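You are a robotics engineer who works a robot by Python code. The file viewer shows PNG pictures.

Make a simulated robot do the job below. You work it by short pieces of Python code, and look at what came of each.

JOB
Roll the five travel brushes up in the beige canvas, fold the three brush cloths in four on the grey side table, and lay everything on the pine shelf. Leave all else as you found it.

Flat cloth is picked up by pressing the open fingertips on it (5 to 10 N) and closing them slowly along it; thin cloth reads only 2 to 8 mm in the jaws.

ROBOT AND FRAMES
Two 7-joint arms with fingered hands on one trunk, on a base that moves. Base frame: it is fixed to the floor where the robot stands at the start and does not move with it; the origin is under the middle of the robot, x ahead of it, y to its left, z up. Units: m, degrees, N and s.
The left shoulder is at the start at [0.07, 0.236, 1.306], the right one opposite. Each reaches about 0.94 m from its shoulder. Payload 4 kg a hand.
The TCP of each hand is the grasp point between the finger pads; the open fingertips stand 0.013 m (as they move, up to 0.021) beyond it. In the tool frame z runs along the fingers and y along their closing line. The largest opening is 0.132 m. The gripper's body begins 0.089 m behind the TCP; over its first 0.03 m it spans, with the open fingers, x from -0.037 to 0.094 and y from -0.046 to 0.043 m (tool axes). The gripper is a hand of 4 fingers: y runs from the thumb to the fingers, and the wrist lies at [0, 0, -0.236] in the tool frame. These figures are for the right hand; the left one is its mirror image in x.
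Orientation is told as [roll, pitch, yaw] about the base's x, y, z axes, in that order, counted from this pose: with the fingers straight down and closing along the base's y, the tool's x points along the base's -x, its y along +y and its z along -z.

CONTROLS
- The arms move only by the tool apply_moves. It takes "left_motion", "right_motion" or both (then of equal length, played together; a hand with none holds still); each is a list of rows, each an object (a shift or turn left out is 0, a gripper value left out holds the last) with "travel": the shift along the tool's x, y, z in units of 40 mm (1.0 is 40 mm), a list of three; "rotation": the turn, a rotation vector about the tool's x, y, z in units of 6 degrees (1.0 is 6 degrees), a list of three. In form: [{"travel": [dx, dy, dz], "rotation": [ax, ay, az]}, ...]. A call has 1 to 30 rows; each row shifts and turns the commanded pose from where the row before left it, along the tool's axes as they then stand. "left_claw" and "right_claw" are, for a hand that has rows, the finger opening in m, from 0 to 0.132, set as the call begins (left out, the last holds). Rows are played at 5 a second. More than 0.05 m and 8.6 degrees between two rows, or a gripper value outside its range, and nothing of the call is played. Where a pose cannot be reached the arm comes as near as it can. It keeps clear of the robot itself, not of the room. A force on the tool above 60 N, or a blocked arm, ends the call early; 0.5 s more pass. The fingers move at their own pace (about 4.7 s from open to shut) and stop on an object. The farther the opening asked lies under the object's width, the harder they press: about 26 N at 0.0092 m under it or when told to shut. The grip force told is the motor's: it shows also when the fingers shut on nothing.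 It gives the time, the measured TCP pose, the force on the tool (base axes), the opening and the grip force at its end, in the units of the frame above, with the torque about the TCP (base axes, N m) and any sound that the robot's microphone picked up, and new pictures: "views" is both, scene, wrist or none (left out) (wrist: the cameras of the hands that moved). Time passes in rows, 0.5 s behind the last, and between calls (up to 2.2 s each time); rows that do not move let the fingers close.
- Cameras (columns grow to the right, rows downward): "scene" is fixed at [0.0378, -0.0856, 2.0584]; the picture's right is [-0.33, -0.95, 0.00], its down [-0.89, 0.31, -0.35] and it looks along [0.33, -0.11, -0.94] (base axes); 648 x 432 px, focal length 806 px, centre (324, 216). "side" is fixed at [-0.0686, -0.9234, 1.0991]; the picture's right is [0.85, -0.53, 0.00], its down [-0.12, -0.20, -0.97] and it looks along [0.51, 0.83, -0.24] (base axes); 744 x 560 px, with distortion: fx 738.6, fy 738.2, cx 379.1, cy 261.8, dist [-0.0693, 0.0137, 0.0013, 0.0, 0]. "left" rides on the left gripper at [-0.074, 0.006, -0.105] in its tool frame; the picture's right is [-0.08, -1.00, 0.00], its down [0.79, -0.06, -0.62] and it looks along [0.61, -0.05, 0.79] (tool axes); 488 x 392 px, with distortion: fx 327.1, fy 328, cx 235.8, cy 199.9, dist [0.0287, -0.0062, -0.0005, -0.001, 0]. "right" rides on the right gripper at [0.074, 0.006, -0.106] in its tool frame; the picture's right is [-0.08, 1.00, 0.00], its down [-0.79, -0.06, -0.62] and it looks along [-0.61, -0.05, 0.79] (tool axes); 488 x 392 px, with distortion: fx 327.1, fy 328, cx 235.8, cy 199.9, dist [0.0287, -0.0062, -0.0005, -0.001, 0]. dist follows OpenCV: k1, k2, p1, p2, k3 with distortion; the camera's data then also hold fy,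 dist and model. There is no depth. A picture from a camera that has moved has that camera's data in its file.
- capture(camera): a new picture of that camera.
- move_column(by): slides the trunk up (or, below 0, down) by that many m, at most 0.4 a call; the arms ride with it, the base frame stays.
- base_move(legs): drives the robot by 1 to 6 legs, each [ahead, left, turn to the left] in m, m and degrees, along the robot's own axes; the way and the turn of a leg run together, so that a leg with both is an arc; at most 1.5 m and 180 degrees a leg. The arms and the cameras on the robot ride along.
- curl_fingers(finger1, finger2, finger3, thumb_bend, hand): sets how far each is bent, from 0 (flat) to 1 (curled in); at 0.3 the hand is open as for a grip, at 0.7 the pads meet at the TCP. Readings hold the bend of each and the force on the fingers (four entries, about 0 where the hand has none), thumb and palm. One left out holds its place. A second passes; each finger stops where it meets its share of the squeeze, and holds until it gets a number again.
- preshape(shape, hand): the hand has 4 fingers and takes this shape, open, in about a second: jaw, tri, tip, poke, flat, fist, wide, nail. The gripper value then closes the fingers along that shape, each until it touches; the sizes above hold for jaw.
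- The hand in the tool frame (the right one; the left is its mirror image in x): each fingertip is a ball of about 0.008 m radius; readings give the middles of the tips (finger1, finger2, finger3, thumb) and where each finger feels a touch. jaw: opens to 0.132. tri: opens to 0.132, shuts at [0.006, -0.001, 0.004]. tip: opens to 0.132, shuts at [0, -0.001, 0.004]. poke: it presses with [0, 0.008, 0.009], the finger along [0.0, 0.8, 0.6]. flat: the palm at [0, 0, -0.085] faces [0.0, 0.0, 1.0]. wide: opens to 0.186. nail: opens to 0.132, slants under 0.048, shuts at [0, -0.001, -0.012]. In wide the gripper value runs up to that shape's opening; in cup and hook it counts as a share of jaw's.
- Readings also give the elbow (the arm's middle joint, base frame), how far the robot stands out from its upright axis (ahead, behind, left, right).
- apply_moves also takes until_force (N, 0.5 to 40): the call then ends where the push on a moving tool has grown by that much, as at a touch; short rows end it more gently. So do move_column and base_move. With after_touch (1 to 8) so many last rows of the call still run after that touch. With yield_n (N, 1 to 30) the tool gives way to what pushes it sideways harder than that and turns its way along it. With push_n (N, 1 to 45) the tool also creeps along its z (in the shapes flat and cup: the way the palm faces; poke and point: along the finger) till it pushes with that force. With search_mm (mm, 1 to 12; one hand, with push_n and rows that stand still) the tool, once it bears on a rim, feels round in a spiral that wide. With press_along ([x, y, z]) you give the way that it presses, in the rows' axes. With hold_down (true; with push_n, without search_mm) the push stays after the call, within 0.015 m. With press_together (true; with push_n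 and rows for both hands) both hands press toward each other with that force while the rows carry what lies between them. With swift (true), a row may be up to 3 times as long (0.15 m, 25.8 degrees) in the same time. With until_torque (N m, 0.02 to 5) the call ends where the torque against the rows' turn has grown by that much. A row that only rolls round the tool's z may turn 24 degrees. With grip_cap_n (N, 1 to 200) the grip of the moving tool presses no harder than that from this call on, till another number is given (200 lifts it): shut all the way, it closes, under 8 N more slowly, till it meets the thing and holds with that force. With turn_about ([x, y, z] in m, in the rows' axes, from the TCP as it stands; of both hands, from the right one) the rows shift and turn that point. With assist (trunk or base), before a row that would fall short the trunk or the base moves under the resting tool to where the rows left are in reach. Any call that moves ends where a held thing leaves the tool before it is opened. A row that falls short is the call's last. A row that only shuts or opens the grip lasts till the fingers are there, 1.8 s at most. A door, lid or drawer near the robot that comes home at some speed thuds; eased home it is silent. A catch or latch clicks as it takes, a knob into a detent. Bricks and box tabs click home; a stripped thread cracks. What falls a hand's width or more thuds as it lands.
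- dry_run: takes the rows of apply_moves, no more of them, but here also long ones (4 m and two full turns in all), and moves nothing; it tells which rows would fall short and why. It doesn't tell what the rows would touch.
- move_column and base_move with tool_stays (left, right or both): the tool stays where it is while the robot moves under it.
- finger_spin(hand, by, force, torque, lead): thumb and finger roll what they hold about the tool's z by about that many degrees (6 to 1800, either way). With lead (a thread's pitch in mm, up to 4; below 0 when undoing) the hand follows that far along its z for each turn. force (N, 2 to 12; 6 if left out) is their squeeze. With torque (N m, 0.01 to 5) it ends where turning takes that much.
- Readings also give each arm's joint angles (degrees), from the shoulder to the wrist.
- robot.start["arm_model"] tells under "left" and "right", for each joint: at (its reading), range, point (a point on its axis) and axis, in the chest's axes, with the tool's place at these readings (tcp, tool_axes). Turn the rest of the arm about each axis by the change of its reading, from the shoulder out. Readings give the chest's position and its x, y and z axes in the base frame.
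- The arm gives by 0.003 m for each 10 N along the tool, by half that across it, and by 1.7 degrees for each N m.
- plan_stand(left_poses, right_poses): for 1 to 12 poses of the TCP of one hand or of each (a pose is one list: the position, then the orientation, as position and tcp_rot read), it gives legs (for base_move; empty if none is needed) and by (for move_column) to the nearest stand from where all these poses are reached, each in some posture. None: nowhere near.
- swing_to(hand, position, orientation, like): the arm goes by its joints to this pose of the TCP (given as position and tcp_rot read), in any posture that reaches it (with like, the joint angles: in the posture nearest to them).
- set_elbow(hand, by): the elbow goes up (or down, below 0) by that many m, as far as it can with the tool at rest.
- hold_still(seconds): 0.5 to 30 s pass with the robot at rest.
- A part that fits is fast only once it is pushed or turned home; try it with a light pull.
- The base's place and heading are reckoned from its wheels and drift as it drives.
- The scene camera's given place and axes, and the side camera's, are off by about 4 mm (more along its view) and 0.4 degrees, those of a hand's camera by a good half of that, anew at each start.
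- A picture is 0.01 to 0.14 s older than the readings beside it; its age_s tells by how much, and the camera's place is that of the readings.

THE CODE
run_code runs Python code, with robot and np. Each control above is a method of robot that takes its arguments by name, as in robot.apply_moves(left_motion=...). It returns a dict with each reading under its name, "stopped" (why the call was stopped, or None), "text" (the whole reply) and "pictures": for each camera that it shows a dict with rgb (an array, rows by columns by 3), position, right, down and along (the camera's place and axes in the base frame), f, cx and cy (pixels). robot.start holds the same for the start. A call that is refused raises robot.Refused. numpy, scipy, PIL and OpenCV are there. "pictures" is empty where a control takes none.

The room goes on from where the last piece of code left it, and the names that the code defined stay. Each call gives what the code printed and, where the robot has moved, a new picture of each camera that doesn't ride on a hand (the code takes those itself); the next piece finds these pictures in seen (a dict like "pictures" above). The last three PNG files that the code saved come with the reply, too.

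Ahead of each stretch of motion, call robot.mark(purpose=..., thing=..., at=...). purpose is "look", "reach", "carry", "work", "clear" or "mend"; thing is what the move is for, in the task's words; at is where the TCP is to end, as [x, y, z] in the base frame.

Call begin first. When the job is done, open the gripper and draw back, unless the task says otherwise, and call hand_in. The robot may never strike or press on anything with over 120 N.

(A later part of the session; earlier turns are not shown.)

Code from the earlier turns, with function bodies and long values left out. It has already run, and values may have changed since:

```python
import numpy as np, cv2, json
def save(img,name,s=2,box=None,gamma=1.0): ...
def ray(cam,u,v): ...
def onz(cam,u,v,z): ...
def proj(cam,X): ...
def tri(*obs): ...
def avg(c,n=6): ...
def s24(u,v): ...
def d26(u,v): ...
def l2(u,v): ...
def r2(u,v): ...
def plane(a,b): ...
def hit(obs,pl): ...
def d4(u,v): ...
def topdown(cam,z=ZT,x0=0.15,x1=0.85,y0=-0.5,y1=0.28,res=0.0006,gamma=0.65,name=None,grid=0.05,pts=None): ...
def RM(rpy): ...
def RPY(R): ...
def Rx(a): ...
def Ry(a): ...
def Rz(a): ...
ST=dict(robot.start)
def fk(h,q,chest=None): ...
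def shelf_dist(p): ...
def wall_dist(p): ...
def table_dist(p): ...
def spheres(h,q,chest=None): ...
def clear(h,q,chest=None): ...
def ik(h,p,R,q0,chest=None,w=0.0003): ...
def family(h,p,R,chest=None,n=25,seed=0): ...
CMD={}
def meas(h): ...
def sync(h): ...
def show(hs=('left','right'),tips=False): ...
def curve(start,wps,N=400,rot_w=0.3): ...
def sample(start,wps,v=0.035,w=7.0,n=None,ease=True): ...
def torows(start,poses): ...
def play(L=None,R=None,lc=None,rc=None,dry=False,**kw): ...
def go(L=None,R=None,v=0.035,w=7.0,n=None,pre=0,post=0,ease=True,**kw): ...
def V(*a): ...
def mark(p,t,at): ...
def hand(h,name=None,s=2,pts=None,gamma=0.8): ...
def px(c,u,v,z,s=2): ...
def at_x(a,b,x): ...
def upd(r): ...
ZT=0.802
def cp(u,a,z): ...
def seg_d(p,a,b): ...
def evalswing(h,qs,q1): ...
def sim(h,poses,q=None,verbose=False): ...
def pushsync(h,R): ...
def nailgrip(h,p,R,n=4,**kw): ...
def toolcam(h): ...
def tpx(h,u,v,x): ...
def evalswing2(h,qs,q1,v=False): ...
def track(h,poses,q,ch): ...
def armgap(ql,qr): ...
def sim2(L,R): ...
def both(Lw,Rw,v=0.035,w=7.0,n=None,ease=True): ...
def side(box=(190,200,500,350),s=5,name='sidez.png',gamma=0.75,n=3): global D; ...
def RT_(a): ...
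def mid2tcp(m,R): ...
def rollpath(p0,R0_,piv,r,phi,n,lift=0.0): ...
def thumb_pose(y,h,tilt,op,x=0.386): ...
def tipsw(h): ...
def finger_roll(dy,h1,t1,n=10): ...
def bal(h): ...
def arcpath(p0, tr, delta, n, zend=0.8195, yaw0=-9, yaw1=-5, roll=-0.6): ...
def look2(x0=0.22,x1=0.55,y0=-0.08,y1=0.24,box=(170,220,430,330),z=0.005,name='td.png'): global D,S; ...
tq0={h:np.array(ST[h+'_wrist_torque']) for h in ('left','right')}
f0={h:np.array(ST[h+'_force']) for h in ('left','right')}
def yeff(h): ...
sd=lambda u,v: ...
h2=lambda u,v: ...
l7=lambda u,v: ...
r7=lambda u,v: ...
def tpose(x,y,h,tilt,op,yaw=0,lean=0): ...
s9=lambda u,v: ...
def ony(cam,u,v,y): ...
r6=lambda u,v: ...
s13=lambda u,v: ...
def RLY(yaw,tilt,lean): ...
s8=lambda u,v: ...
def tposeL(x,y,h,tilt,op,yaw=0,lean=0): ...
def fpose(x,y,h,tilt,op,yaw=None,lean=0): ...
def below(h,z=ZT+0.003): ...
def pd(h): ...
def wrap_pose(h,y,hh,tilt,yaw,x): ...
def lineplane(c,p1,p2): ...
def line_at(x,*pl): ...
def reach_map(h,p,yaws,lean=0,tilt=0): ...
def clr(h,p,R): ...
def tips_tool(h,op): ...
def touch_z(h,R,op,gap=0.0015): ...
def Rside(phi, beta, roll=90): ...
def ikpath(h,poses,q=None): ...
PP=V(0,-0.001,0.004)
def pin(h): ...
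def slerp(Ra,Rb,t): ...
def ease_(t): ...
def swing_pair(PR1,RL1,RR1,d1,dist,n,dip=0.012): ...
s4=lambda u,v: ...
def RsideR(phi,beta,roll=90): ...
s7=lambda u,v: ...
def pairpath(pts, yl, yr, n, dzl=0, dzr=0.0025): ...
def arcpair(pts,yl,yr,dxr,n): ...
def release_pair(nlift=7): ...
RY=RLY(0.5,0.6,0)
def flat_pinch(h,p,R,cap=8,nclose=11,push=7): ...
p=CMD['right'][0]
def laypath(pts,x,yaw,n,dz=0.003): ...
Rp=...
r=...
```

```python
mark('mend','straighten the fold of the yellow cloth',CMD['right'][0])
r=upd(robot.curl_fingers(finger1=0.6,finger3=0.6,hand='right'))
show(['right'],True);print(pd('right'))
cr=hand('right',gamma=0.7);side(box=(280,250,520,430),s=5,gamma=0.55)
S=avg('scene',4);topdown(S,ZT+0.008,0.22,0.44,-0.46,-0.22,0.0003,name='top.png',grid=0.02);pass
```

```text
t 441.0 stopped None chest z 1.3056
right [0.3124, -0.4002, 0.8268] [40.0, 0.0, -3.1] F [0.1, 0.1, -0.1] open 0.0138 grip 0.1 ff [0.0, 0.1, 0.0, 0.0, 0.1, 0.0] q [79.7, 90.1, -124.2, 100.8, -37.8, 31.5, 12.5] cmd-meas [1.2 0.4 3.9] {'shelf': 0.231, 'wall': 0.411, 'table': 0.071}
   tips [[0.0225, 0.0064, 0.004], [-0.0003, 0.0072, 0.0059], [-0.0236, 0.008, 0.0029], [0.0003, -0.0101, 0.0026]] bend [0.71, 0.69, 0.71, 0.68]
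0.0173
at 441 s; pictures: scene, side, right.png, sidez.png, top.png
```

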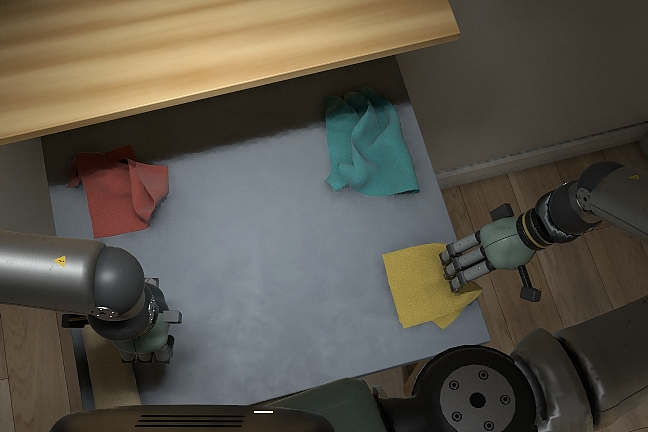

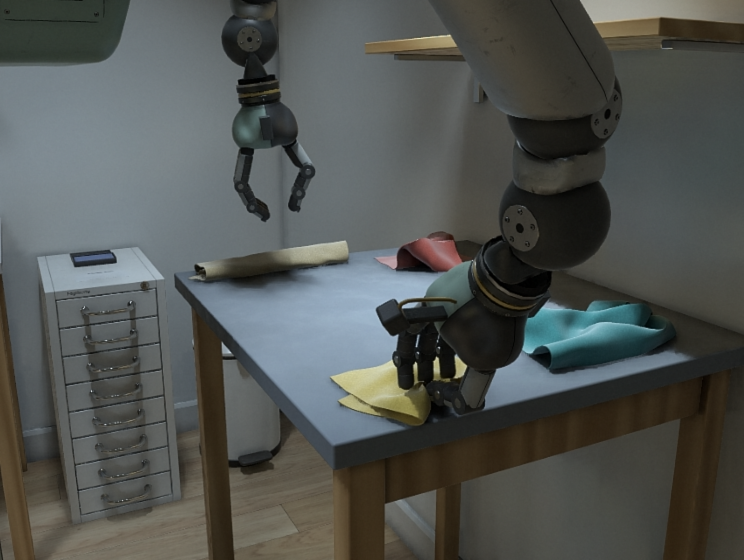

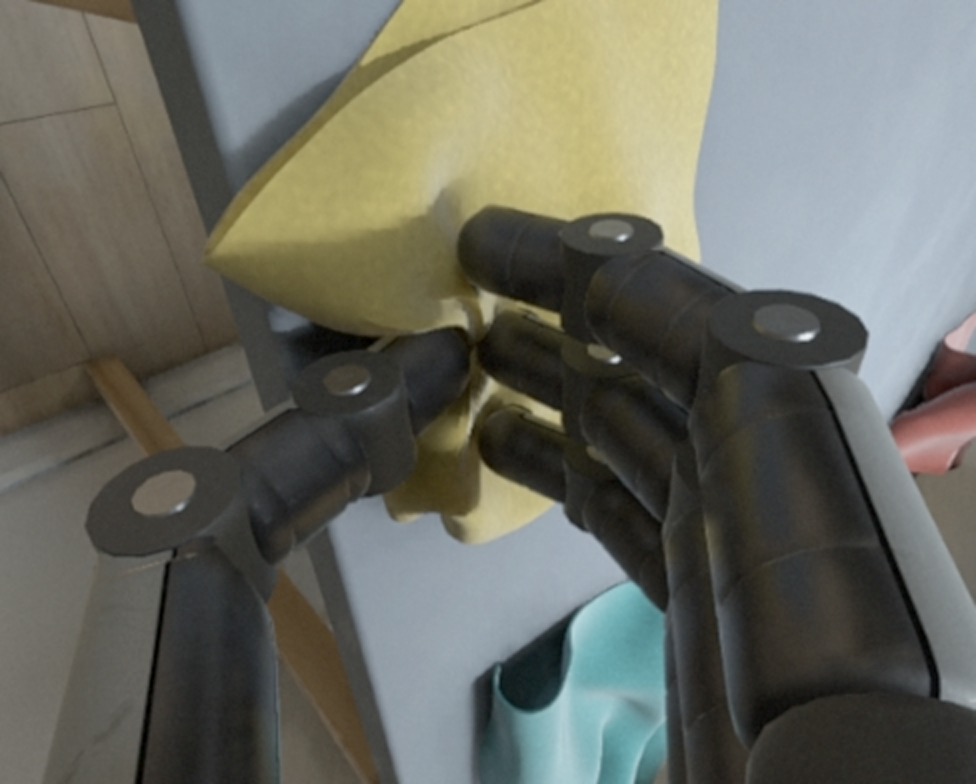

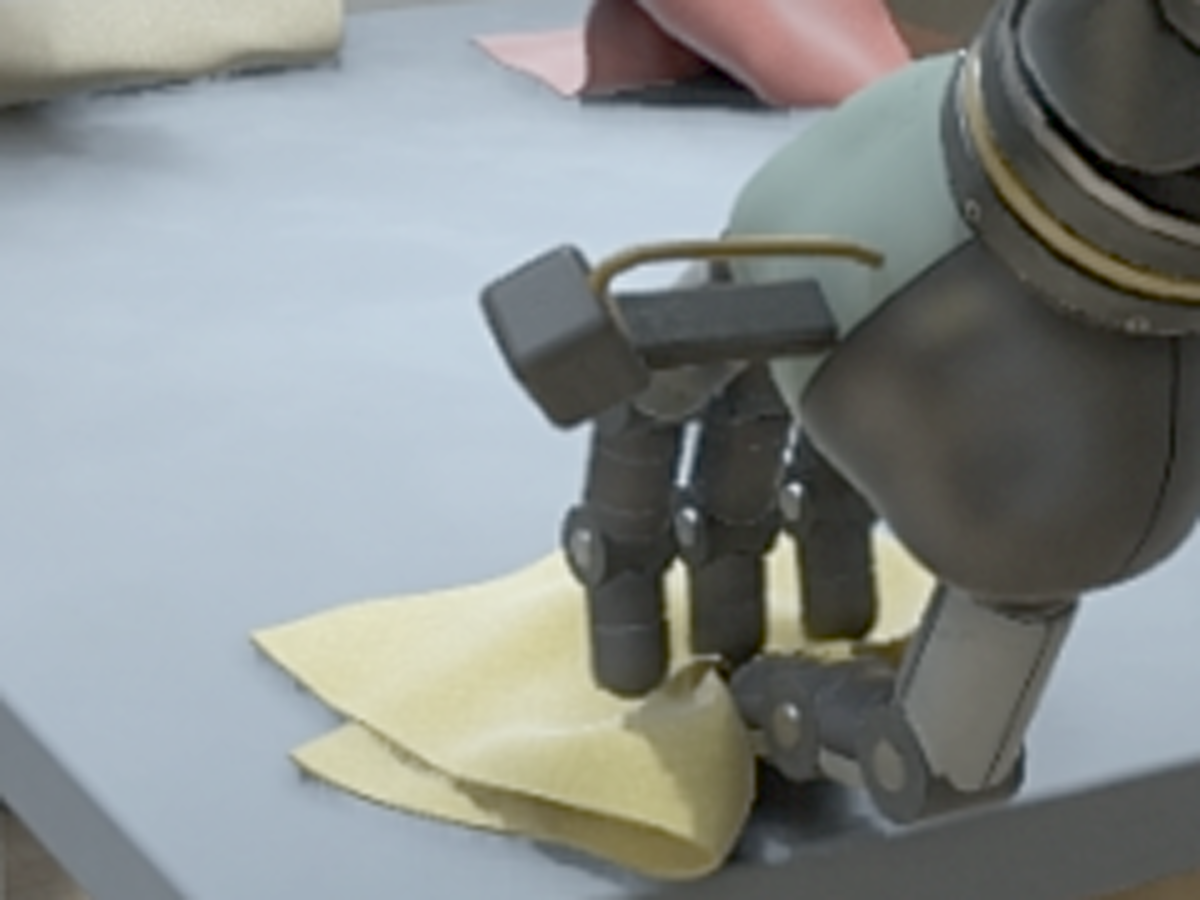

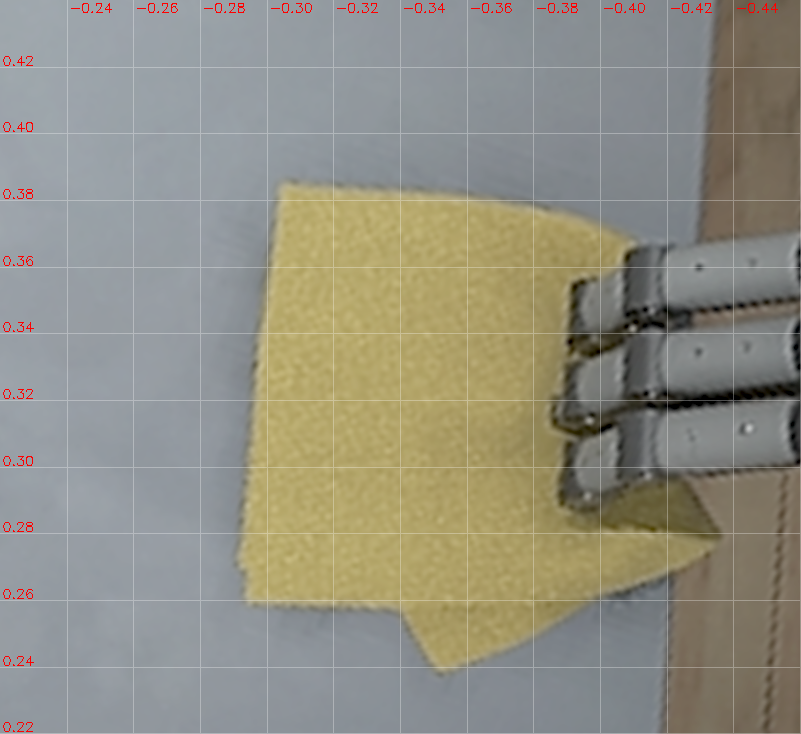

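```python
r=upd(robot.curl_fingers(finger2=0.8,thumb_bend=0.8,hand='right'))
show(['right'],True);print(pd('right'))
cr=hand('right',gamma=0.7)
```

```text
t 442.3 stopped None chest z 1.3056
right [0.3124, -0.4002, 0.8268] [40.0, 0.0, -3.1] F [0.3, 0.0, -0.1] open 0.0162 grip 0.0 ff [0.0, 0.0, 0.0, 0.0, 0.0, 0.0] q [79.7, 90.1, -124.2, 100.8, -37.8, 31.5, 12.5] cmd-meas [1.2 0.4 3.9] {'shelf': 0.231, 'wall': 0.411, 'table': 0.071}
   tips [[0.0226, 0.0211, 0.0049], [-0.0004, 0.014, 0.0078], [-0.0233, 0.0234, 0.0044], [-0.0003, 0.0022, -0.0029]] bend [0.62, 0.65, 0.61, 0.78]
0.0118
at 442 s; pictures: scene, side, right.png
```

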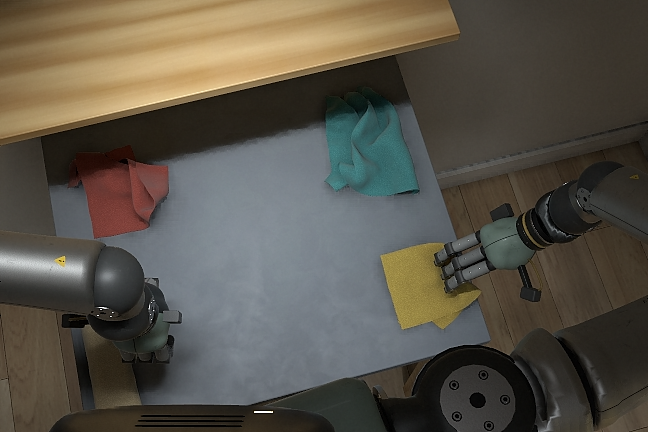

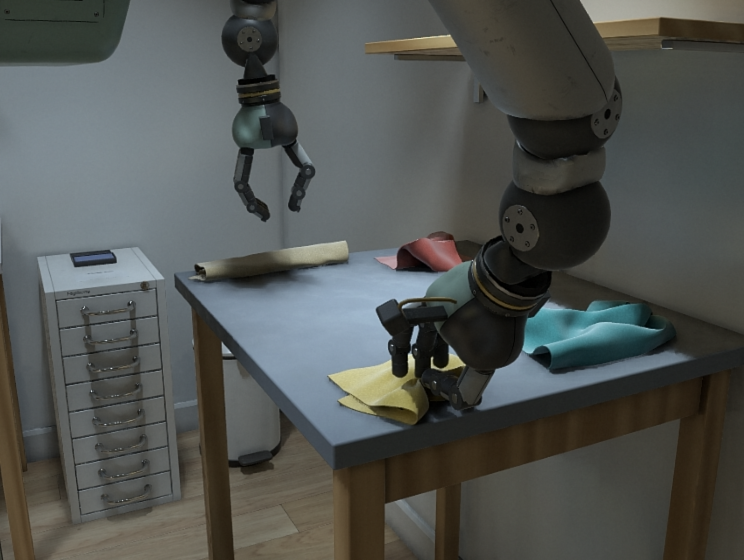

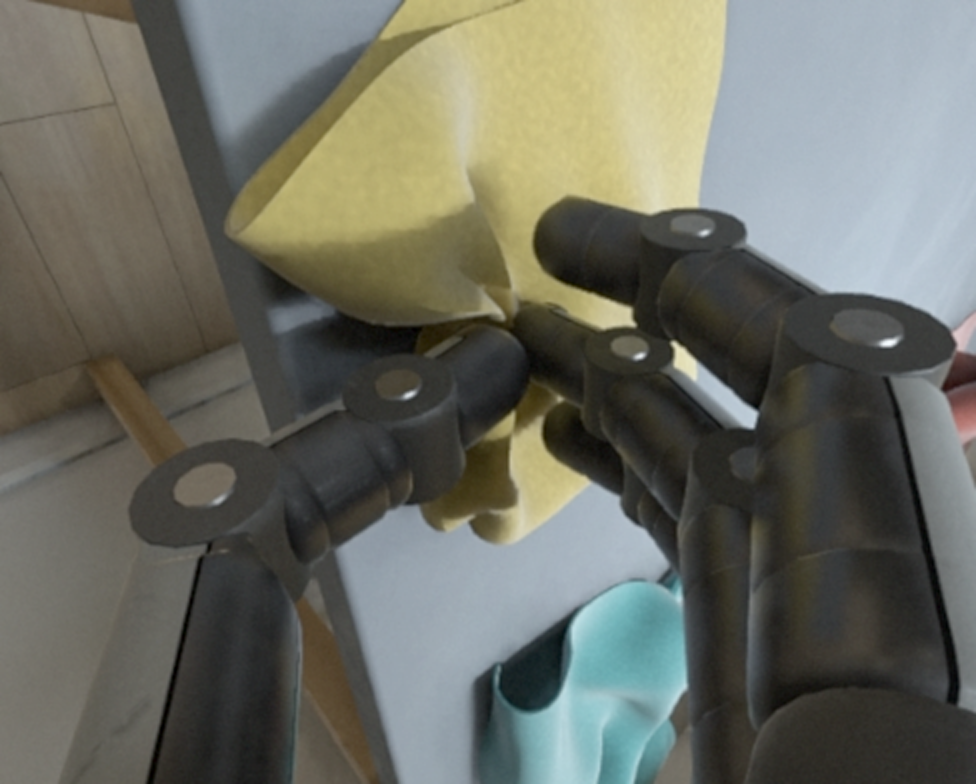

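```python
sync('right');p,R=CMD['right']
Rp=[(p+V(0,-0.001*i,0.0018*i),R) for i in range(1,5)]
Rp+=sample(Rp[-1],[(p+V(0,-0.02,0.02),RLY(-3,36,0)),(V(0.305,-0.37,0.885),RLY(-3,15,0))],n=7)
sim('right',Rp);mark('clear','yellow cloth',Rp[-1][0])
r=play(R=Rp,rc=0.03)
show(['right'],True)
cr=hand('right',gamma=0.7);side(box=(300,310,480,450),s=7,gamma=0.55)
S=avg('scene',4);topdown(S,ZT+0.008,0.22,0.44,-0.46,-0.22,0.0003,name='top.png',grid=0.02);pass
```

```text
sim right end q [  87.   94. -113.  127.  -61.   -2.   32.] err 0.0 {'shelf': 0.187, 'wall': 0.407, 'table': 0.071}
t 445.2 stopped None chest z 1.3056
right [0.3058, -0.3695, 0.8856] [15.2, -0.2, -3.0] F [-0.2, 0.3, -0.2] open 0.0291 grip 0.0 ff [0.1, 0.1, 0.1, 0.0, 0.0, 0.1] q [84.9, 94.3, -110.6, 128.2, -60.5, -2.8, 32.7] cmd-meas [-0.8 -0.5 -0.6] {'shelf': 0.192, 'wall': 0.422, 'table': 0.143}
   tips [[0.0227, 0.0234, 0.0047], [-0.0001, 0.0237, 0.0042], [-0.0227, 0.0226, 0.006], [-0.0007, -0.0251, 0.0034]] bend [0.61, 0.61, 0.61, 0.61]
at 445 s; pictures: scene, side, right.png, sidez.png, top.png
```

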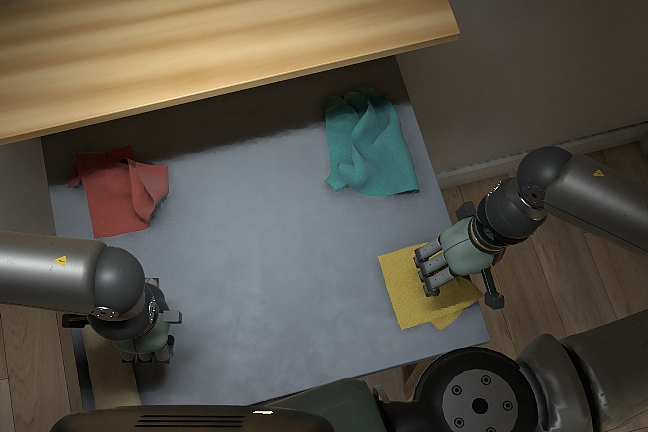

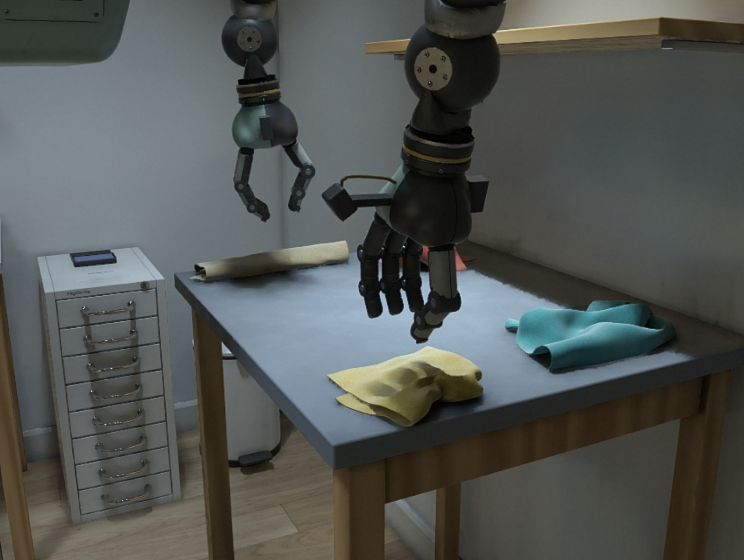

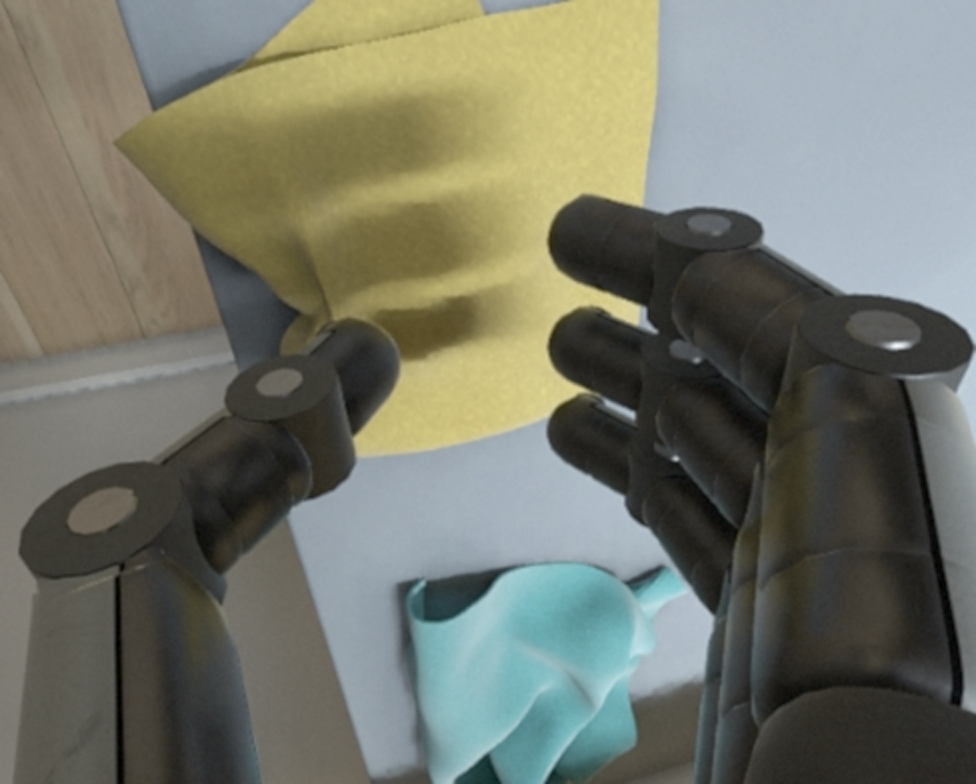

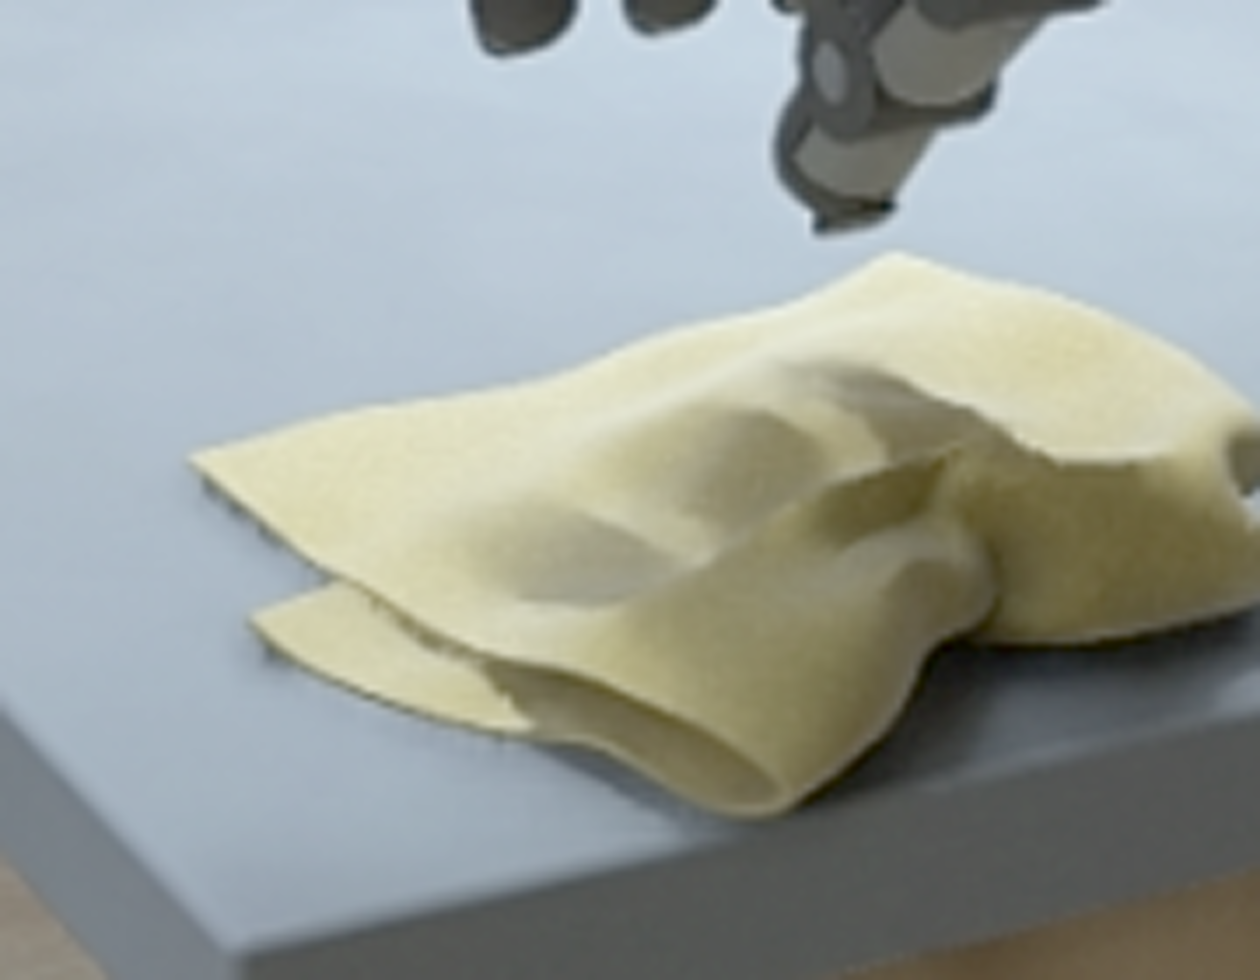

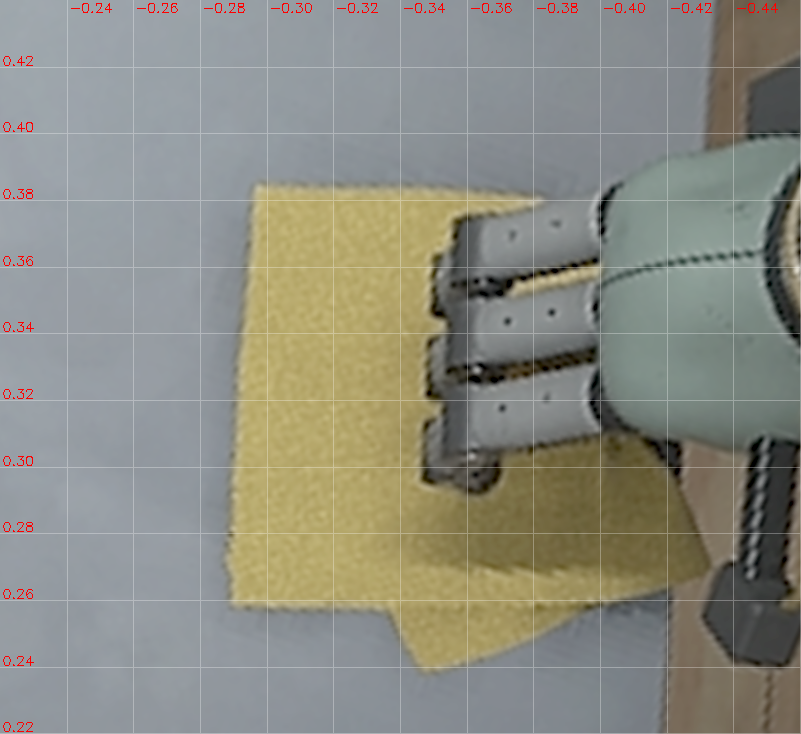

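```python
for uv in ((657,10),(650,150),(643,300),(485,14)): print(uv,px(cr,*uv,ZT+0.004))
RY=RLY(-3,0.8,0)
pM=V(0.289,-0.3165,0.838)
Rp=sample(CMD['right'],[(V(0.293,-0.325,0.865),RLY(-3,4,0)),(pM,RY)],v=0.025)
mark('mend','reopen the skewed fold of the yellow cloth',(0.289,-0.3165,0.819))
r=play(R=Rp+[Rp[-1]]*2)
show(['right']);print(tipsw('right'))
f0['right']=np.array(ST['right_force']);tq0['right']=np.array(ST['right_wrist_torque'])
cr=hand('right',gamma=0.8,pts=below('right'))
```

```text
(657, 10) [ 0.266  -0.2912  0.806 ]
(650, 150) [ 0.3025 -0.2913  0.806 ]
(643, 300) [ 0.3545 -0.2914  0.806 ]
(485, 14) [ 0.259  -0.3383  0.806 ]
t 446.6 stopped None chest z 1.3058
right [0.2891, -0.3163, 0.8375] [1.0, 0.1, -3.2] F [0.2, 0.1, -0.2] open 0.0291 grip 0.1 ff [0.1, 0.0, 0.1, 0.0, 0.0, 0.0] q [77.4, 74.0, -113.8, 133.8, -63.7, -26.2, 57.1] cmd-meas [-0.1 -0.2  0.5] {'shelf': 0.182, 'wall': 0.414, 'table': 0.1}
[[ 0.2677 -0.2916  0.0312]
 [ 0.2905 -0.2926  0.0317]
 [ 0.313  -0.2949  0.0299]
 [ 0.2884 -0.3413  0.0317]]
at 447 s; pictures: scene, side, right.png
```

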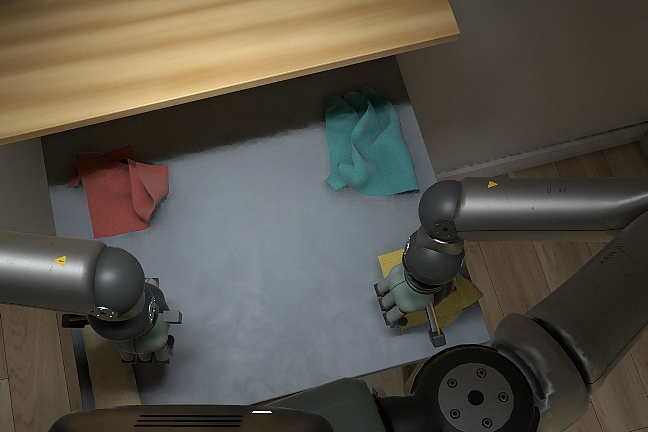

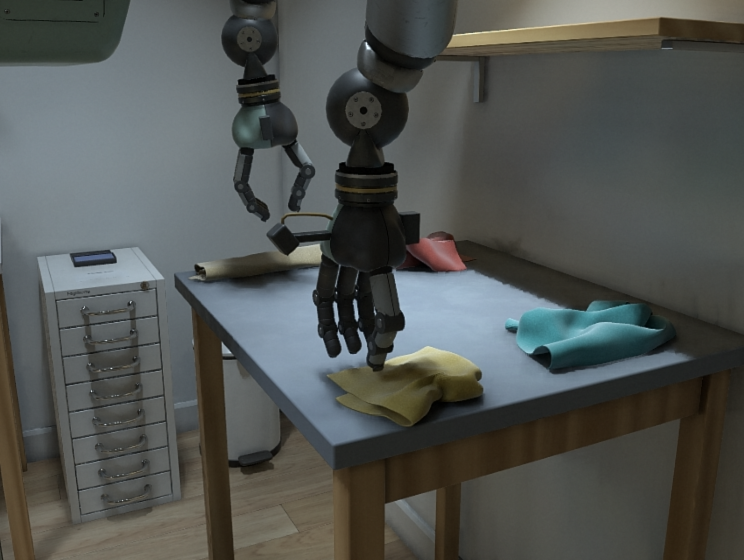

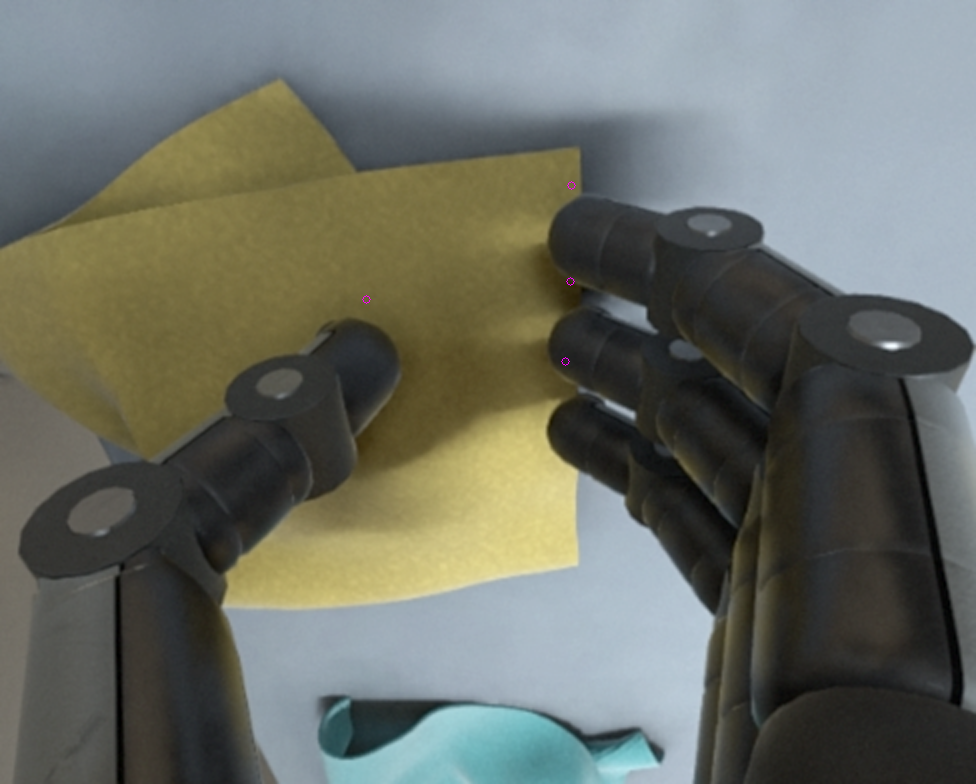

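```python
show(['left','right'])
sc=avg('scene',3)
save(sc['rgb'],'scene_now.png',2)
hand('right','r_now.png')
```

```text
t 446.6 stopped None chest z 1.3058
left [0.3598, 0.0609, 0.9201] [-7.8, -2.7, 70.3] F [-1.0, 0.7, -0.4] open 0.0279 grip 0.1 ff [0.0, 0.0, 0.0, 0.0, 0.1, 0.1] q [104.4, 12.7, -120.8, 130.9, -63.0, -14.2, 3.3] cmd-meas [ 0.2 -0.9 -0.1] {'shelf': 0.2, 'wall': 0.353, 'table': 0.18}
right [0.2891, -0.3163, 0.8375] [1.0, 0.1, -3.2] F [0.2, 0.1, -0.2] open 0.0291 grip 0.1 ff [0.1, 0.0, 0.1, 0.0, 0.0, 0.0] q [77.4, 74.0, -113.8, 133.8, -63.7, -26.2, 57.1] cmd-meas [-0.1 -0.2  0.5] {'shelf': 0.182, 'wall': 0.414, 'table': 0.1}
at 447 s; pictures: scene_now.png, r_now.png
```

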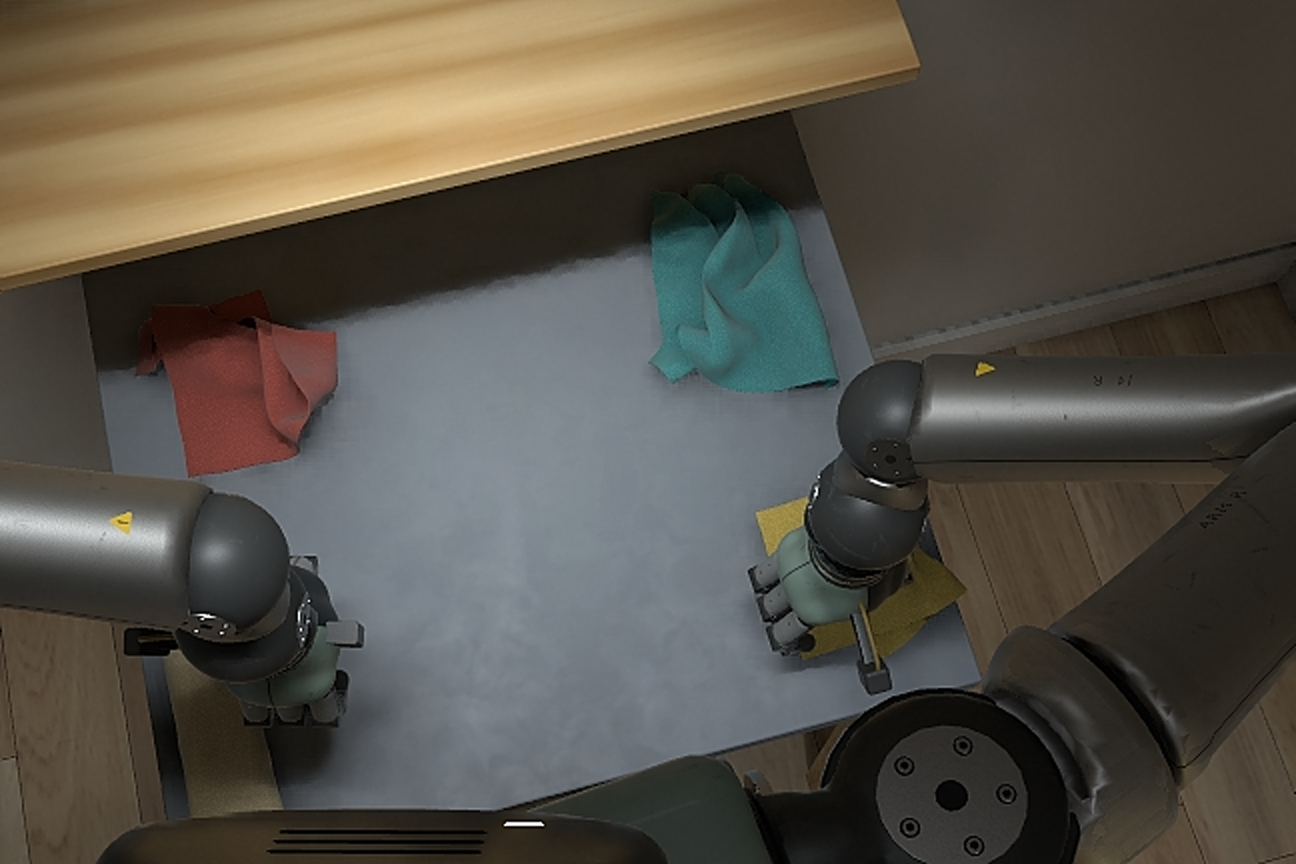

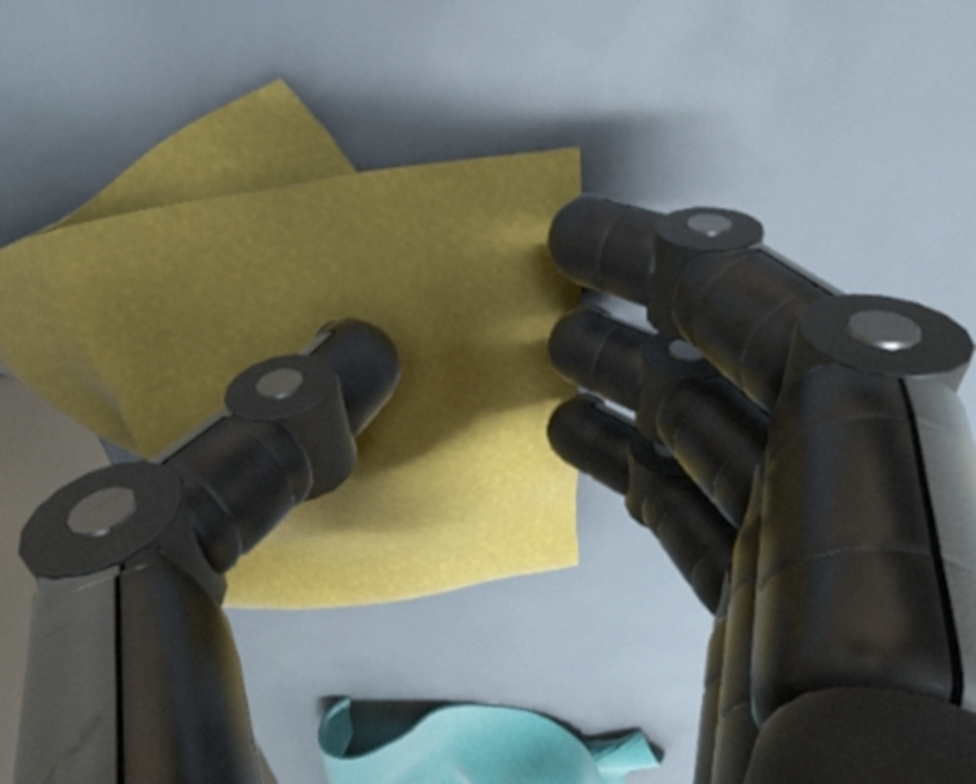

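```python
c=robot.capture(camera='right')['pictures']['right']
topdown(c,0.806,0.18,0.46,-0.48,-0.22,0.0003,name='td.png',pts=below('right'))
side()
print(below('right'))
```

```text
[[ 0.2677 -0.2916  0.805 ]
 [ 0.2905 -0.2926  0.805 ]
 [ 0.313  -0.2949  0.805 ]
 [ 0.2884 -0.3413  0.805 ]]
at 447 s; pictures: td.png, sidez.png
```

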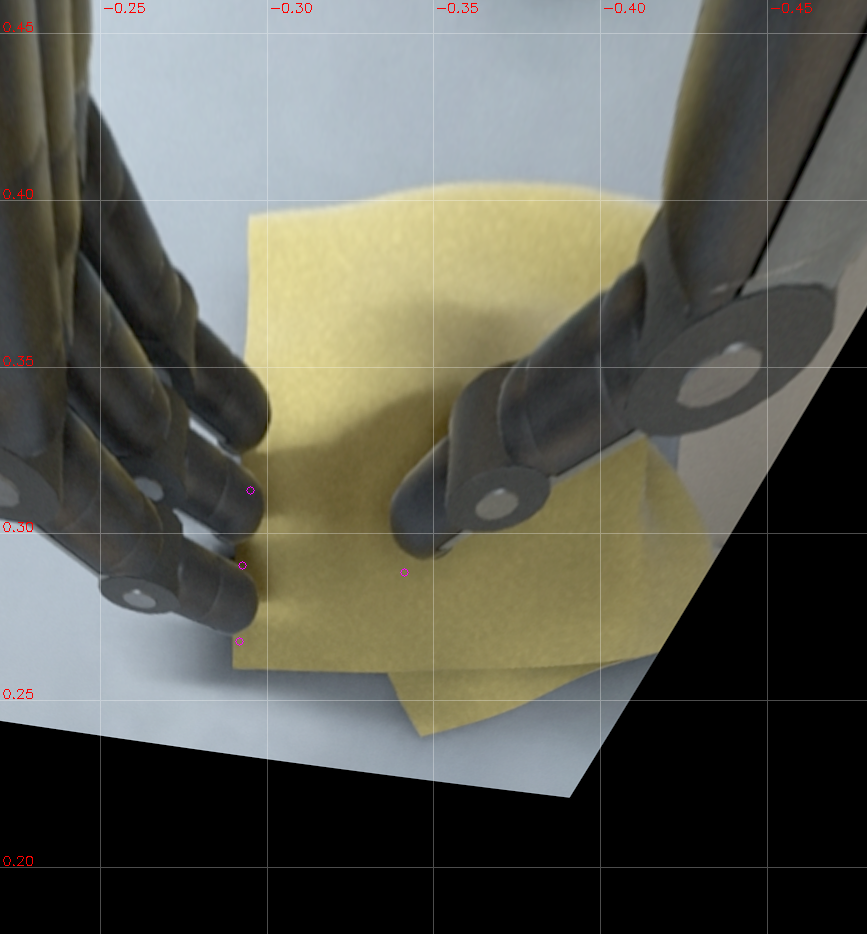

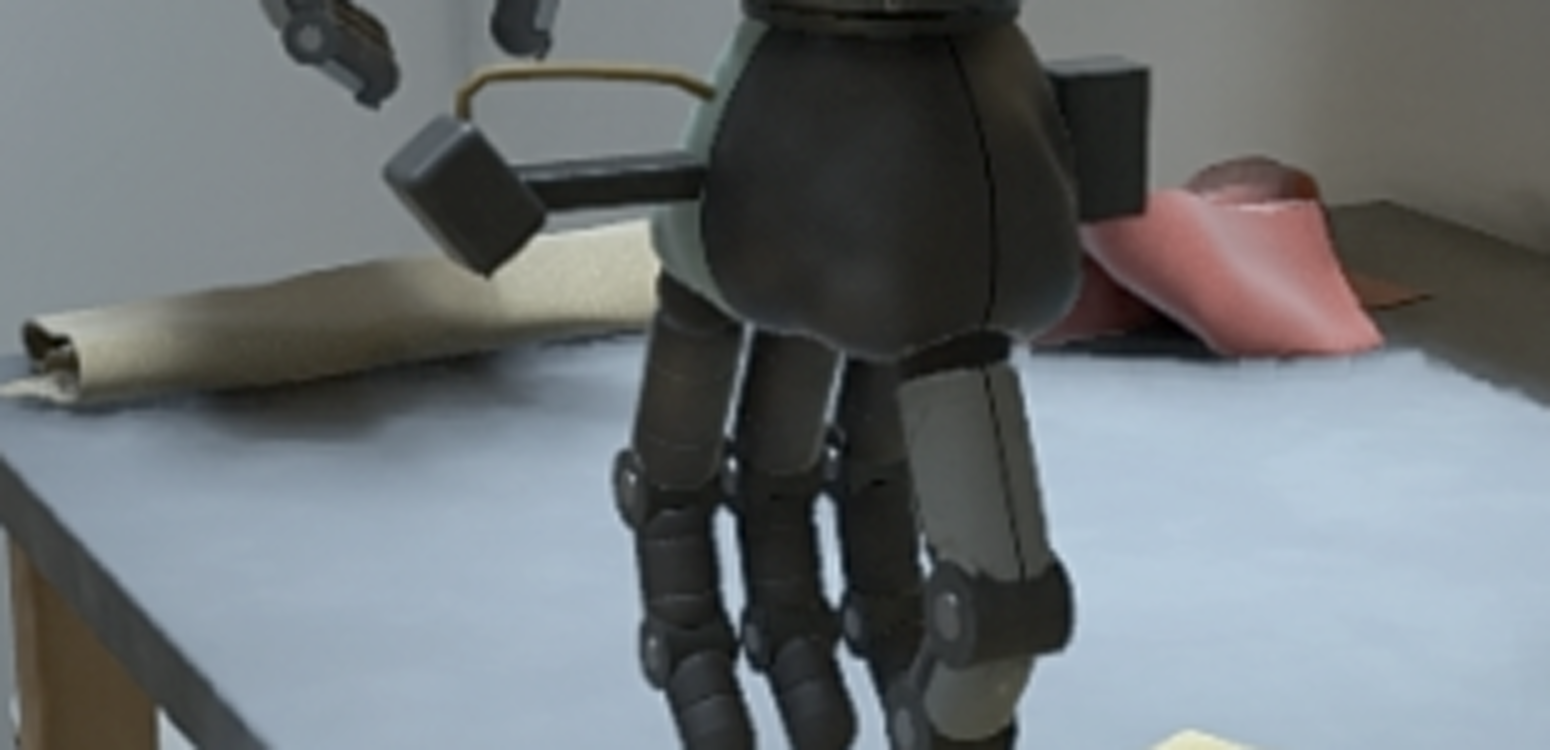

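```python
side((250,270,520,420),5)
```

```text
at 447 s; pictures: sidez.png
```

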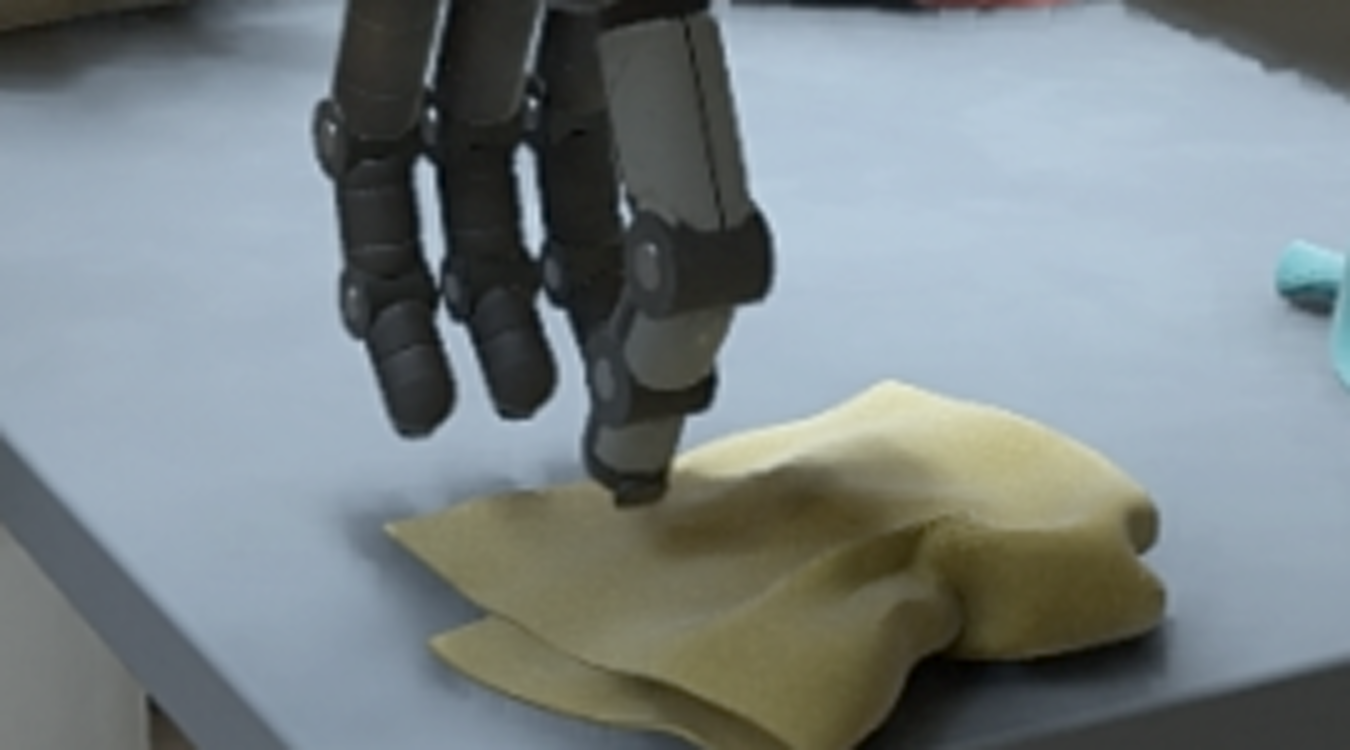

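```python
RY=RLY(-1,0.8,0)
mark('mend','yellow brush cloth: edge of the top half',[0.289,-0.3195,0.815])
ok=flat_pinch('right',V(0.289,-0.3195,0.820),RY)
hand('right','r.png')
side((250,270,520,420),5)
```

```text
right dF [-0.2  0.4  5.2] dT [-0.15  0.02  0.  ] tips z [0.0123 0.0127 0.0108 0.0126]
yeff -0.0299
unbalanced
at 449 s; pictures: scene, side, r.png, sidez.png
```

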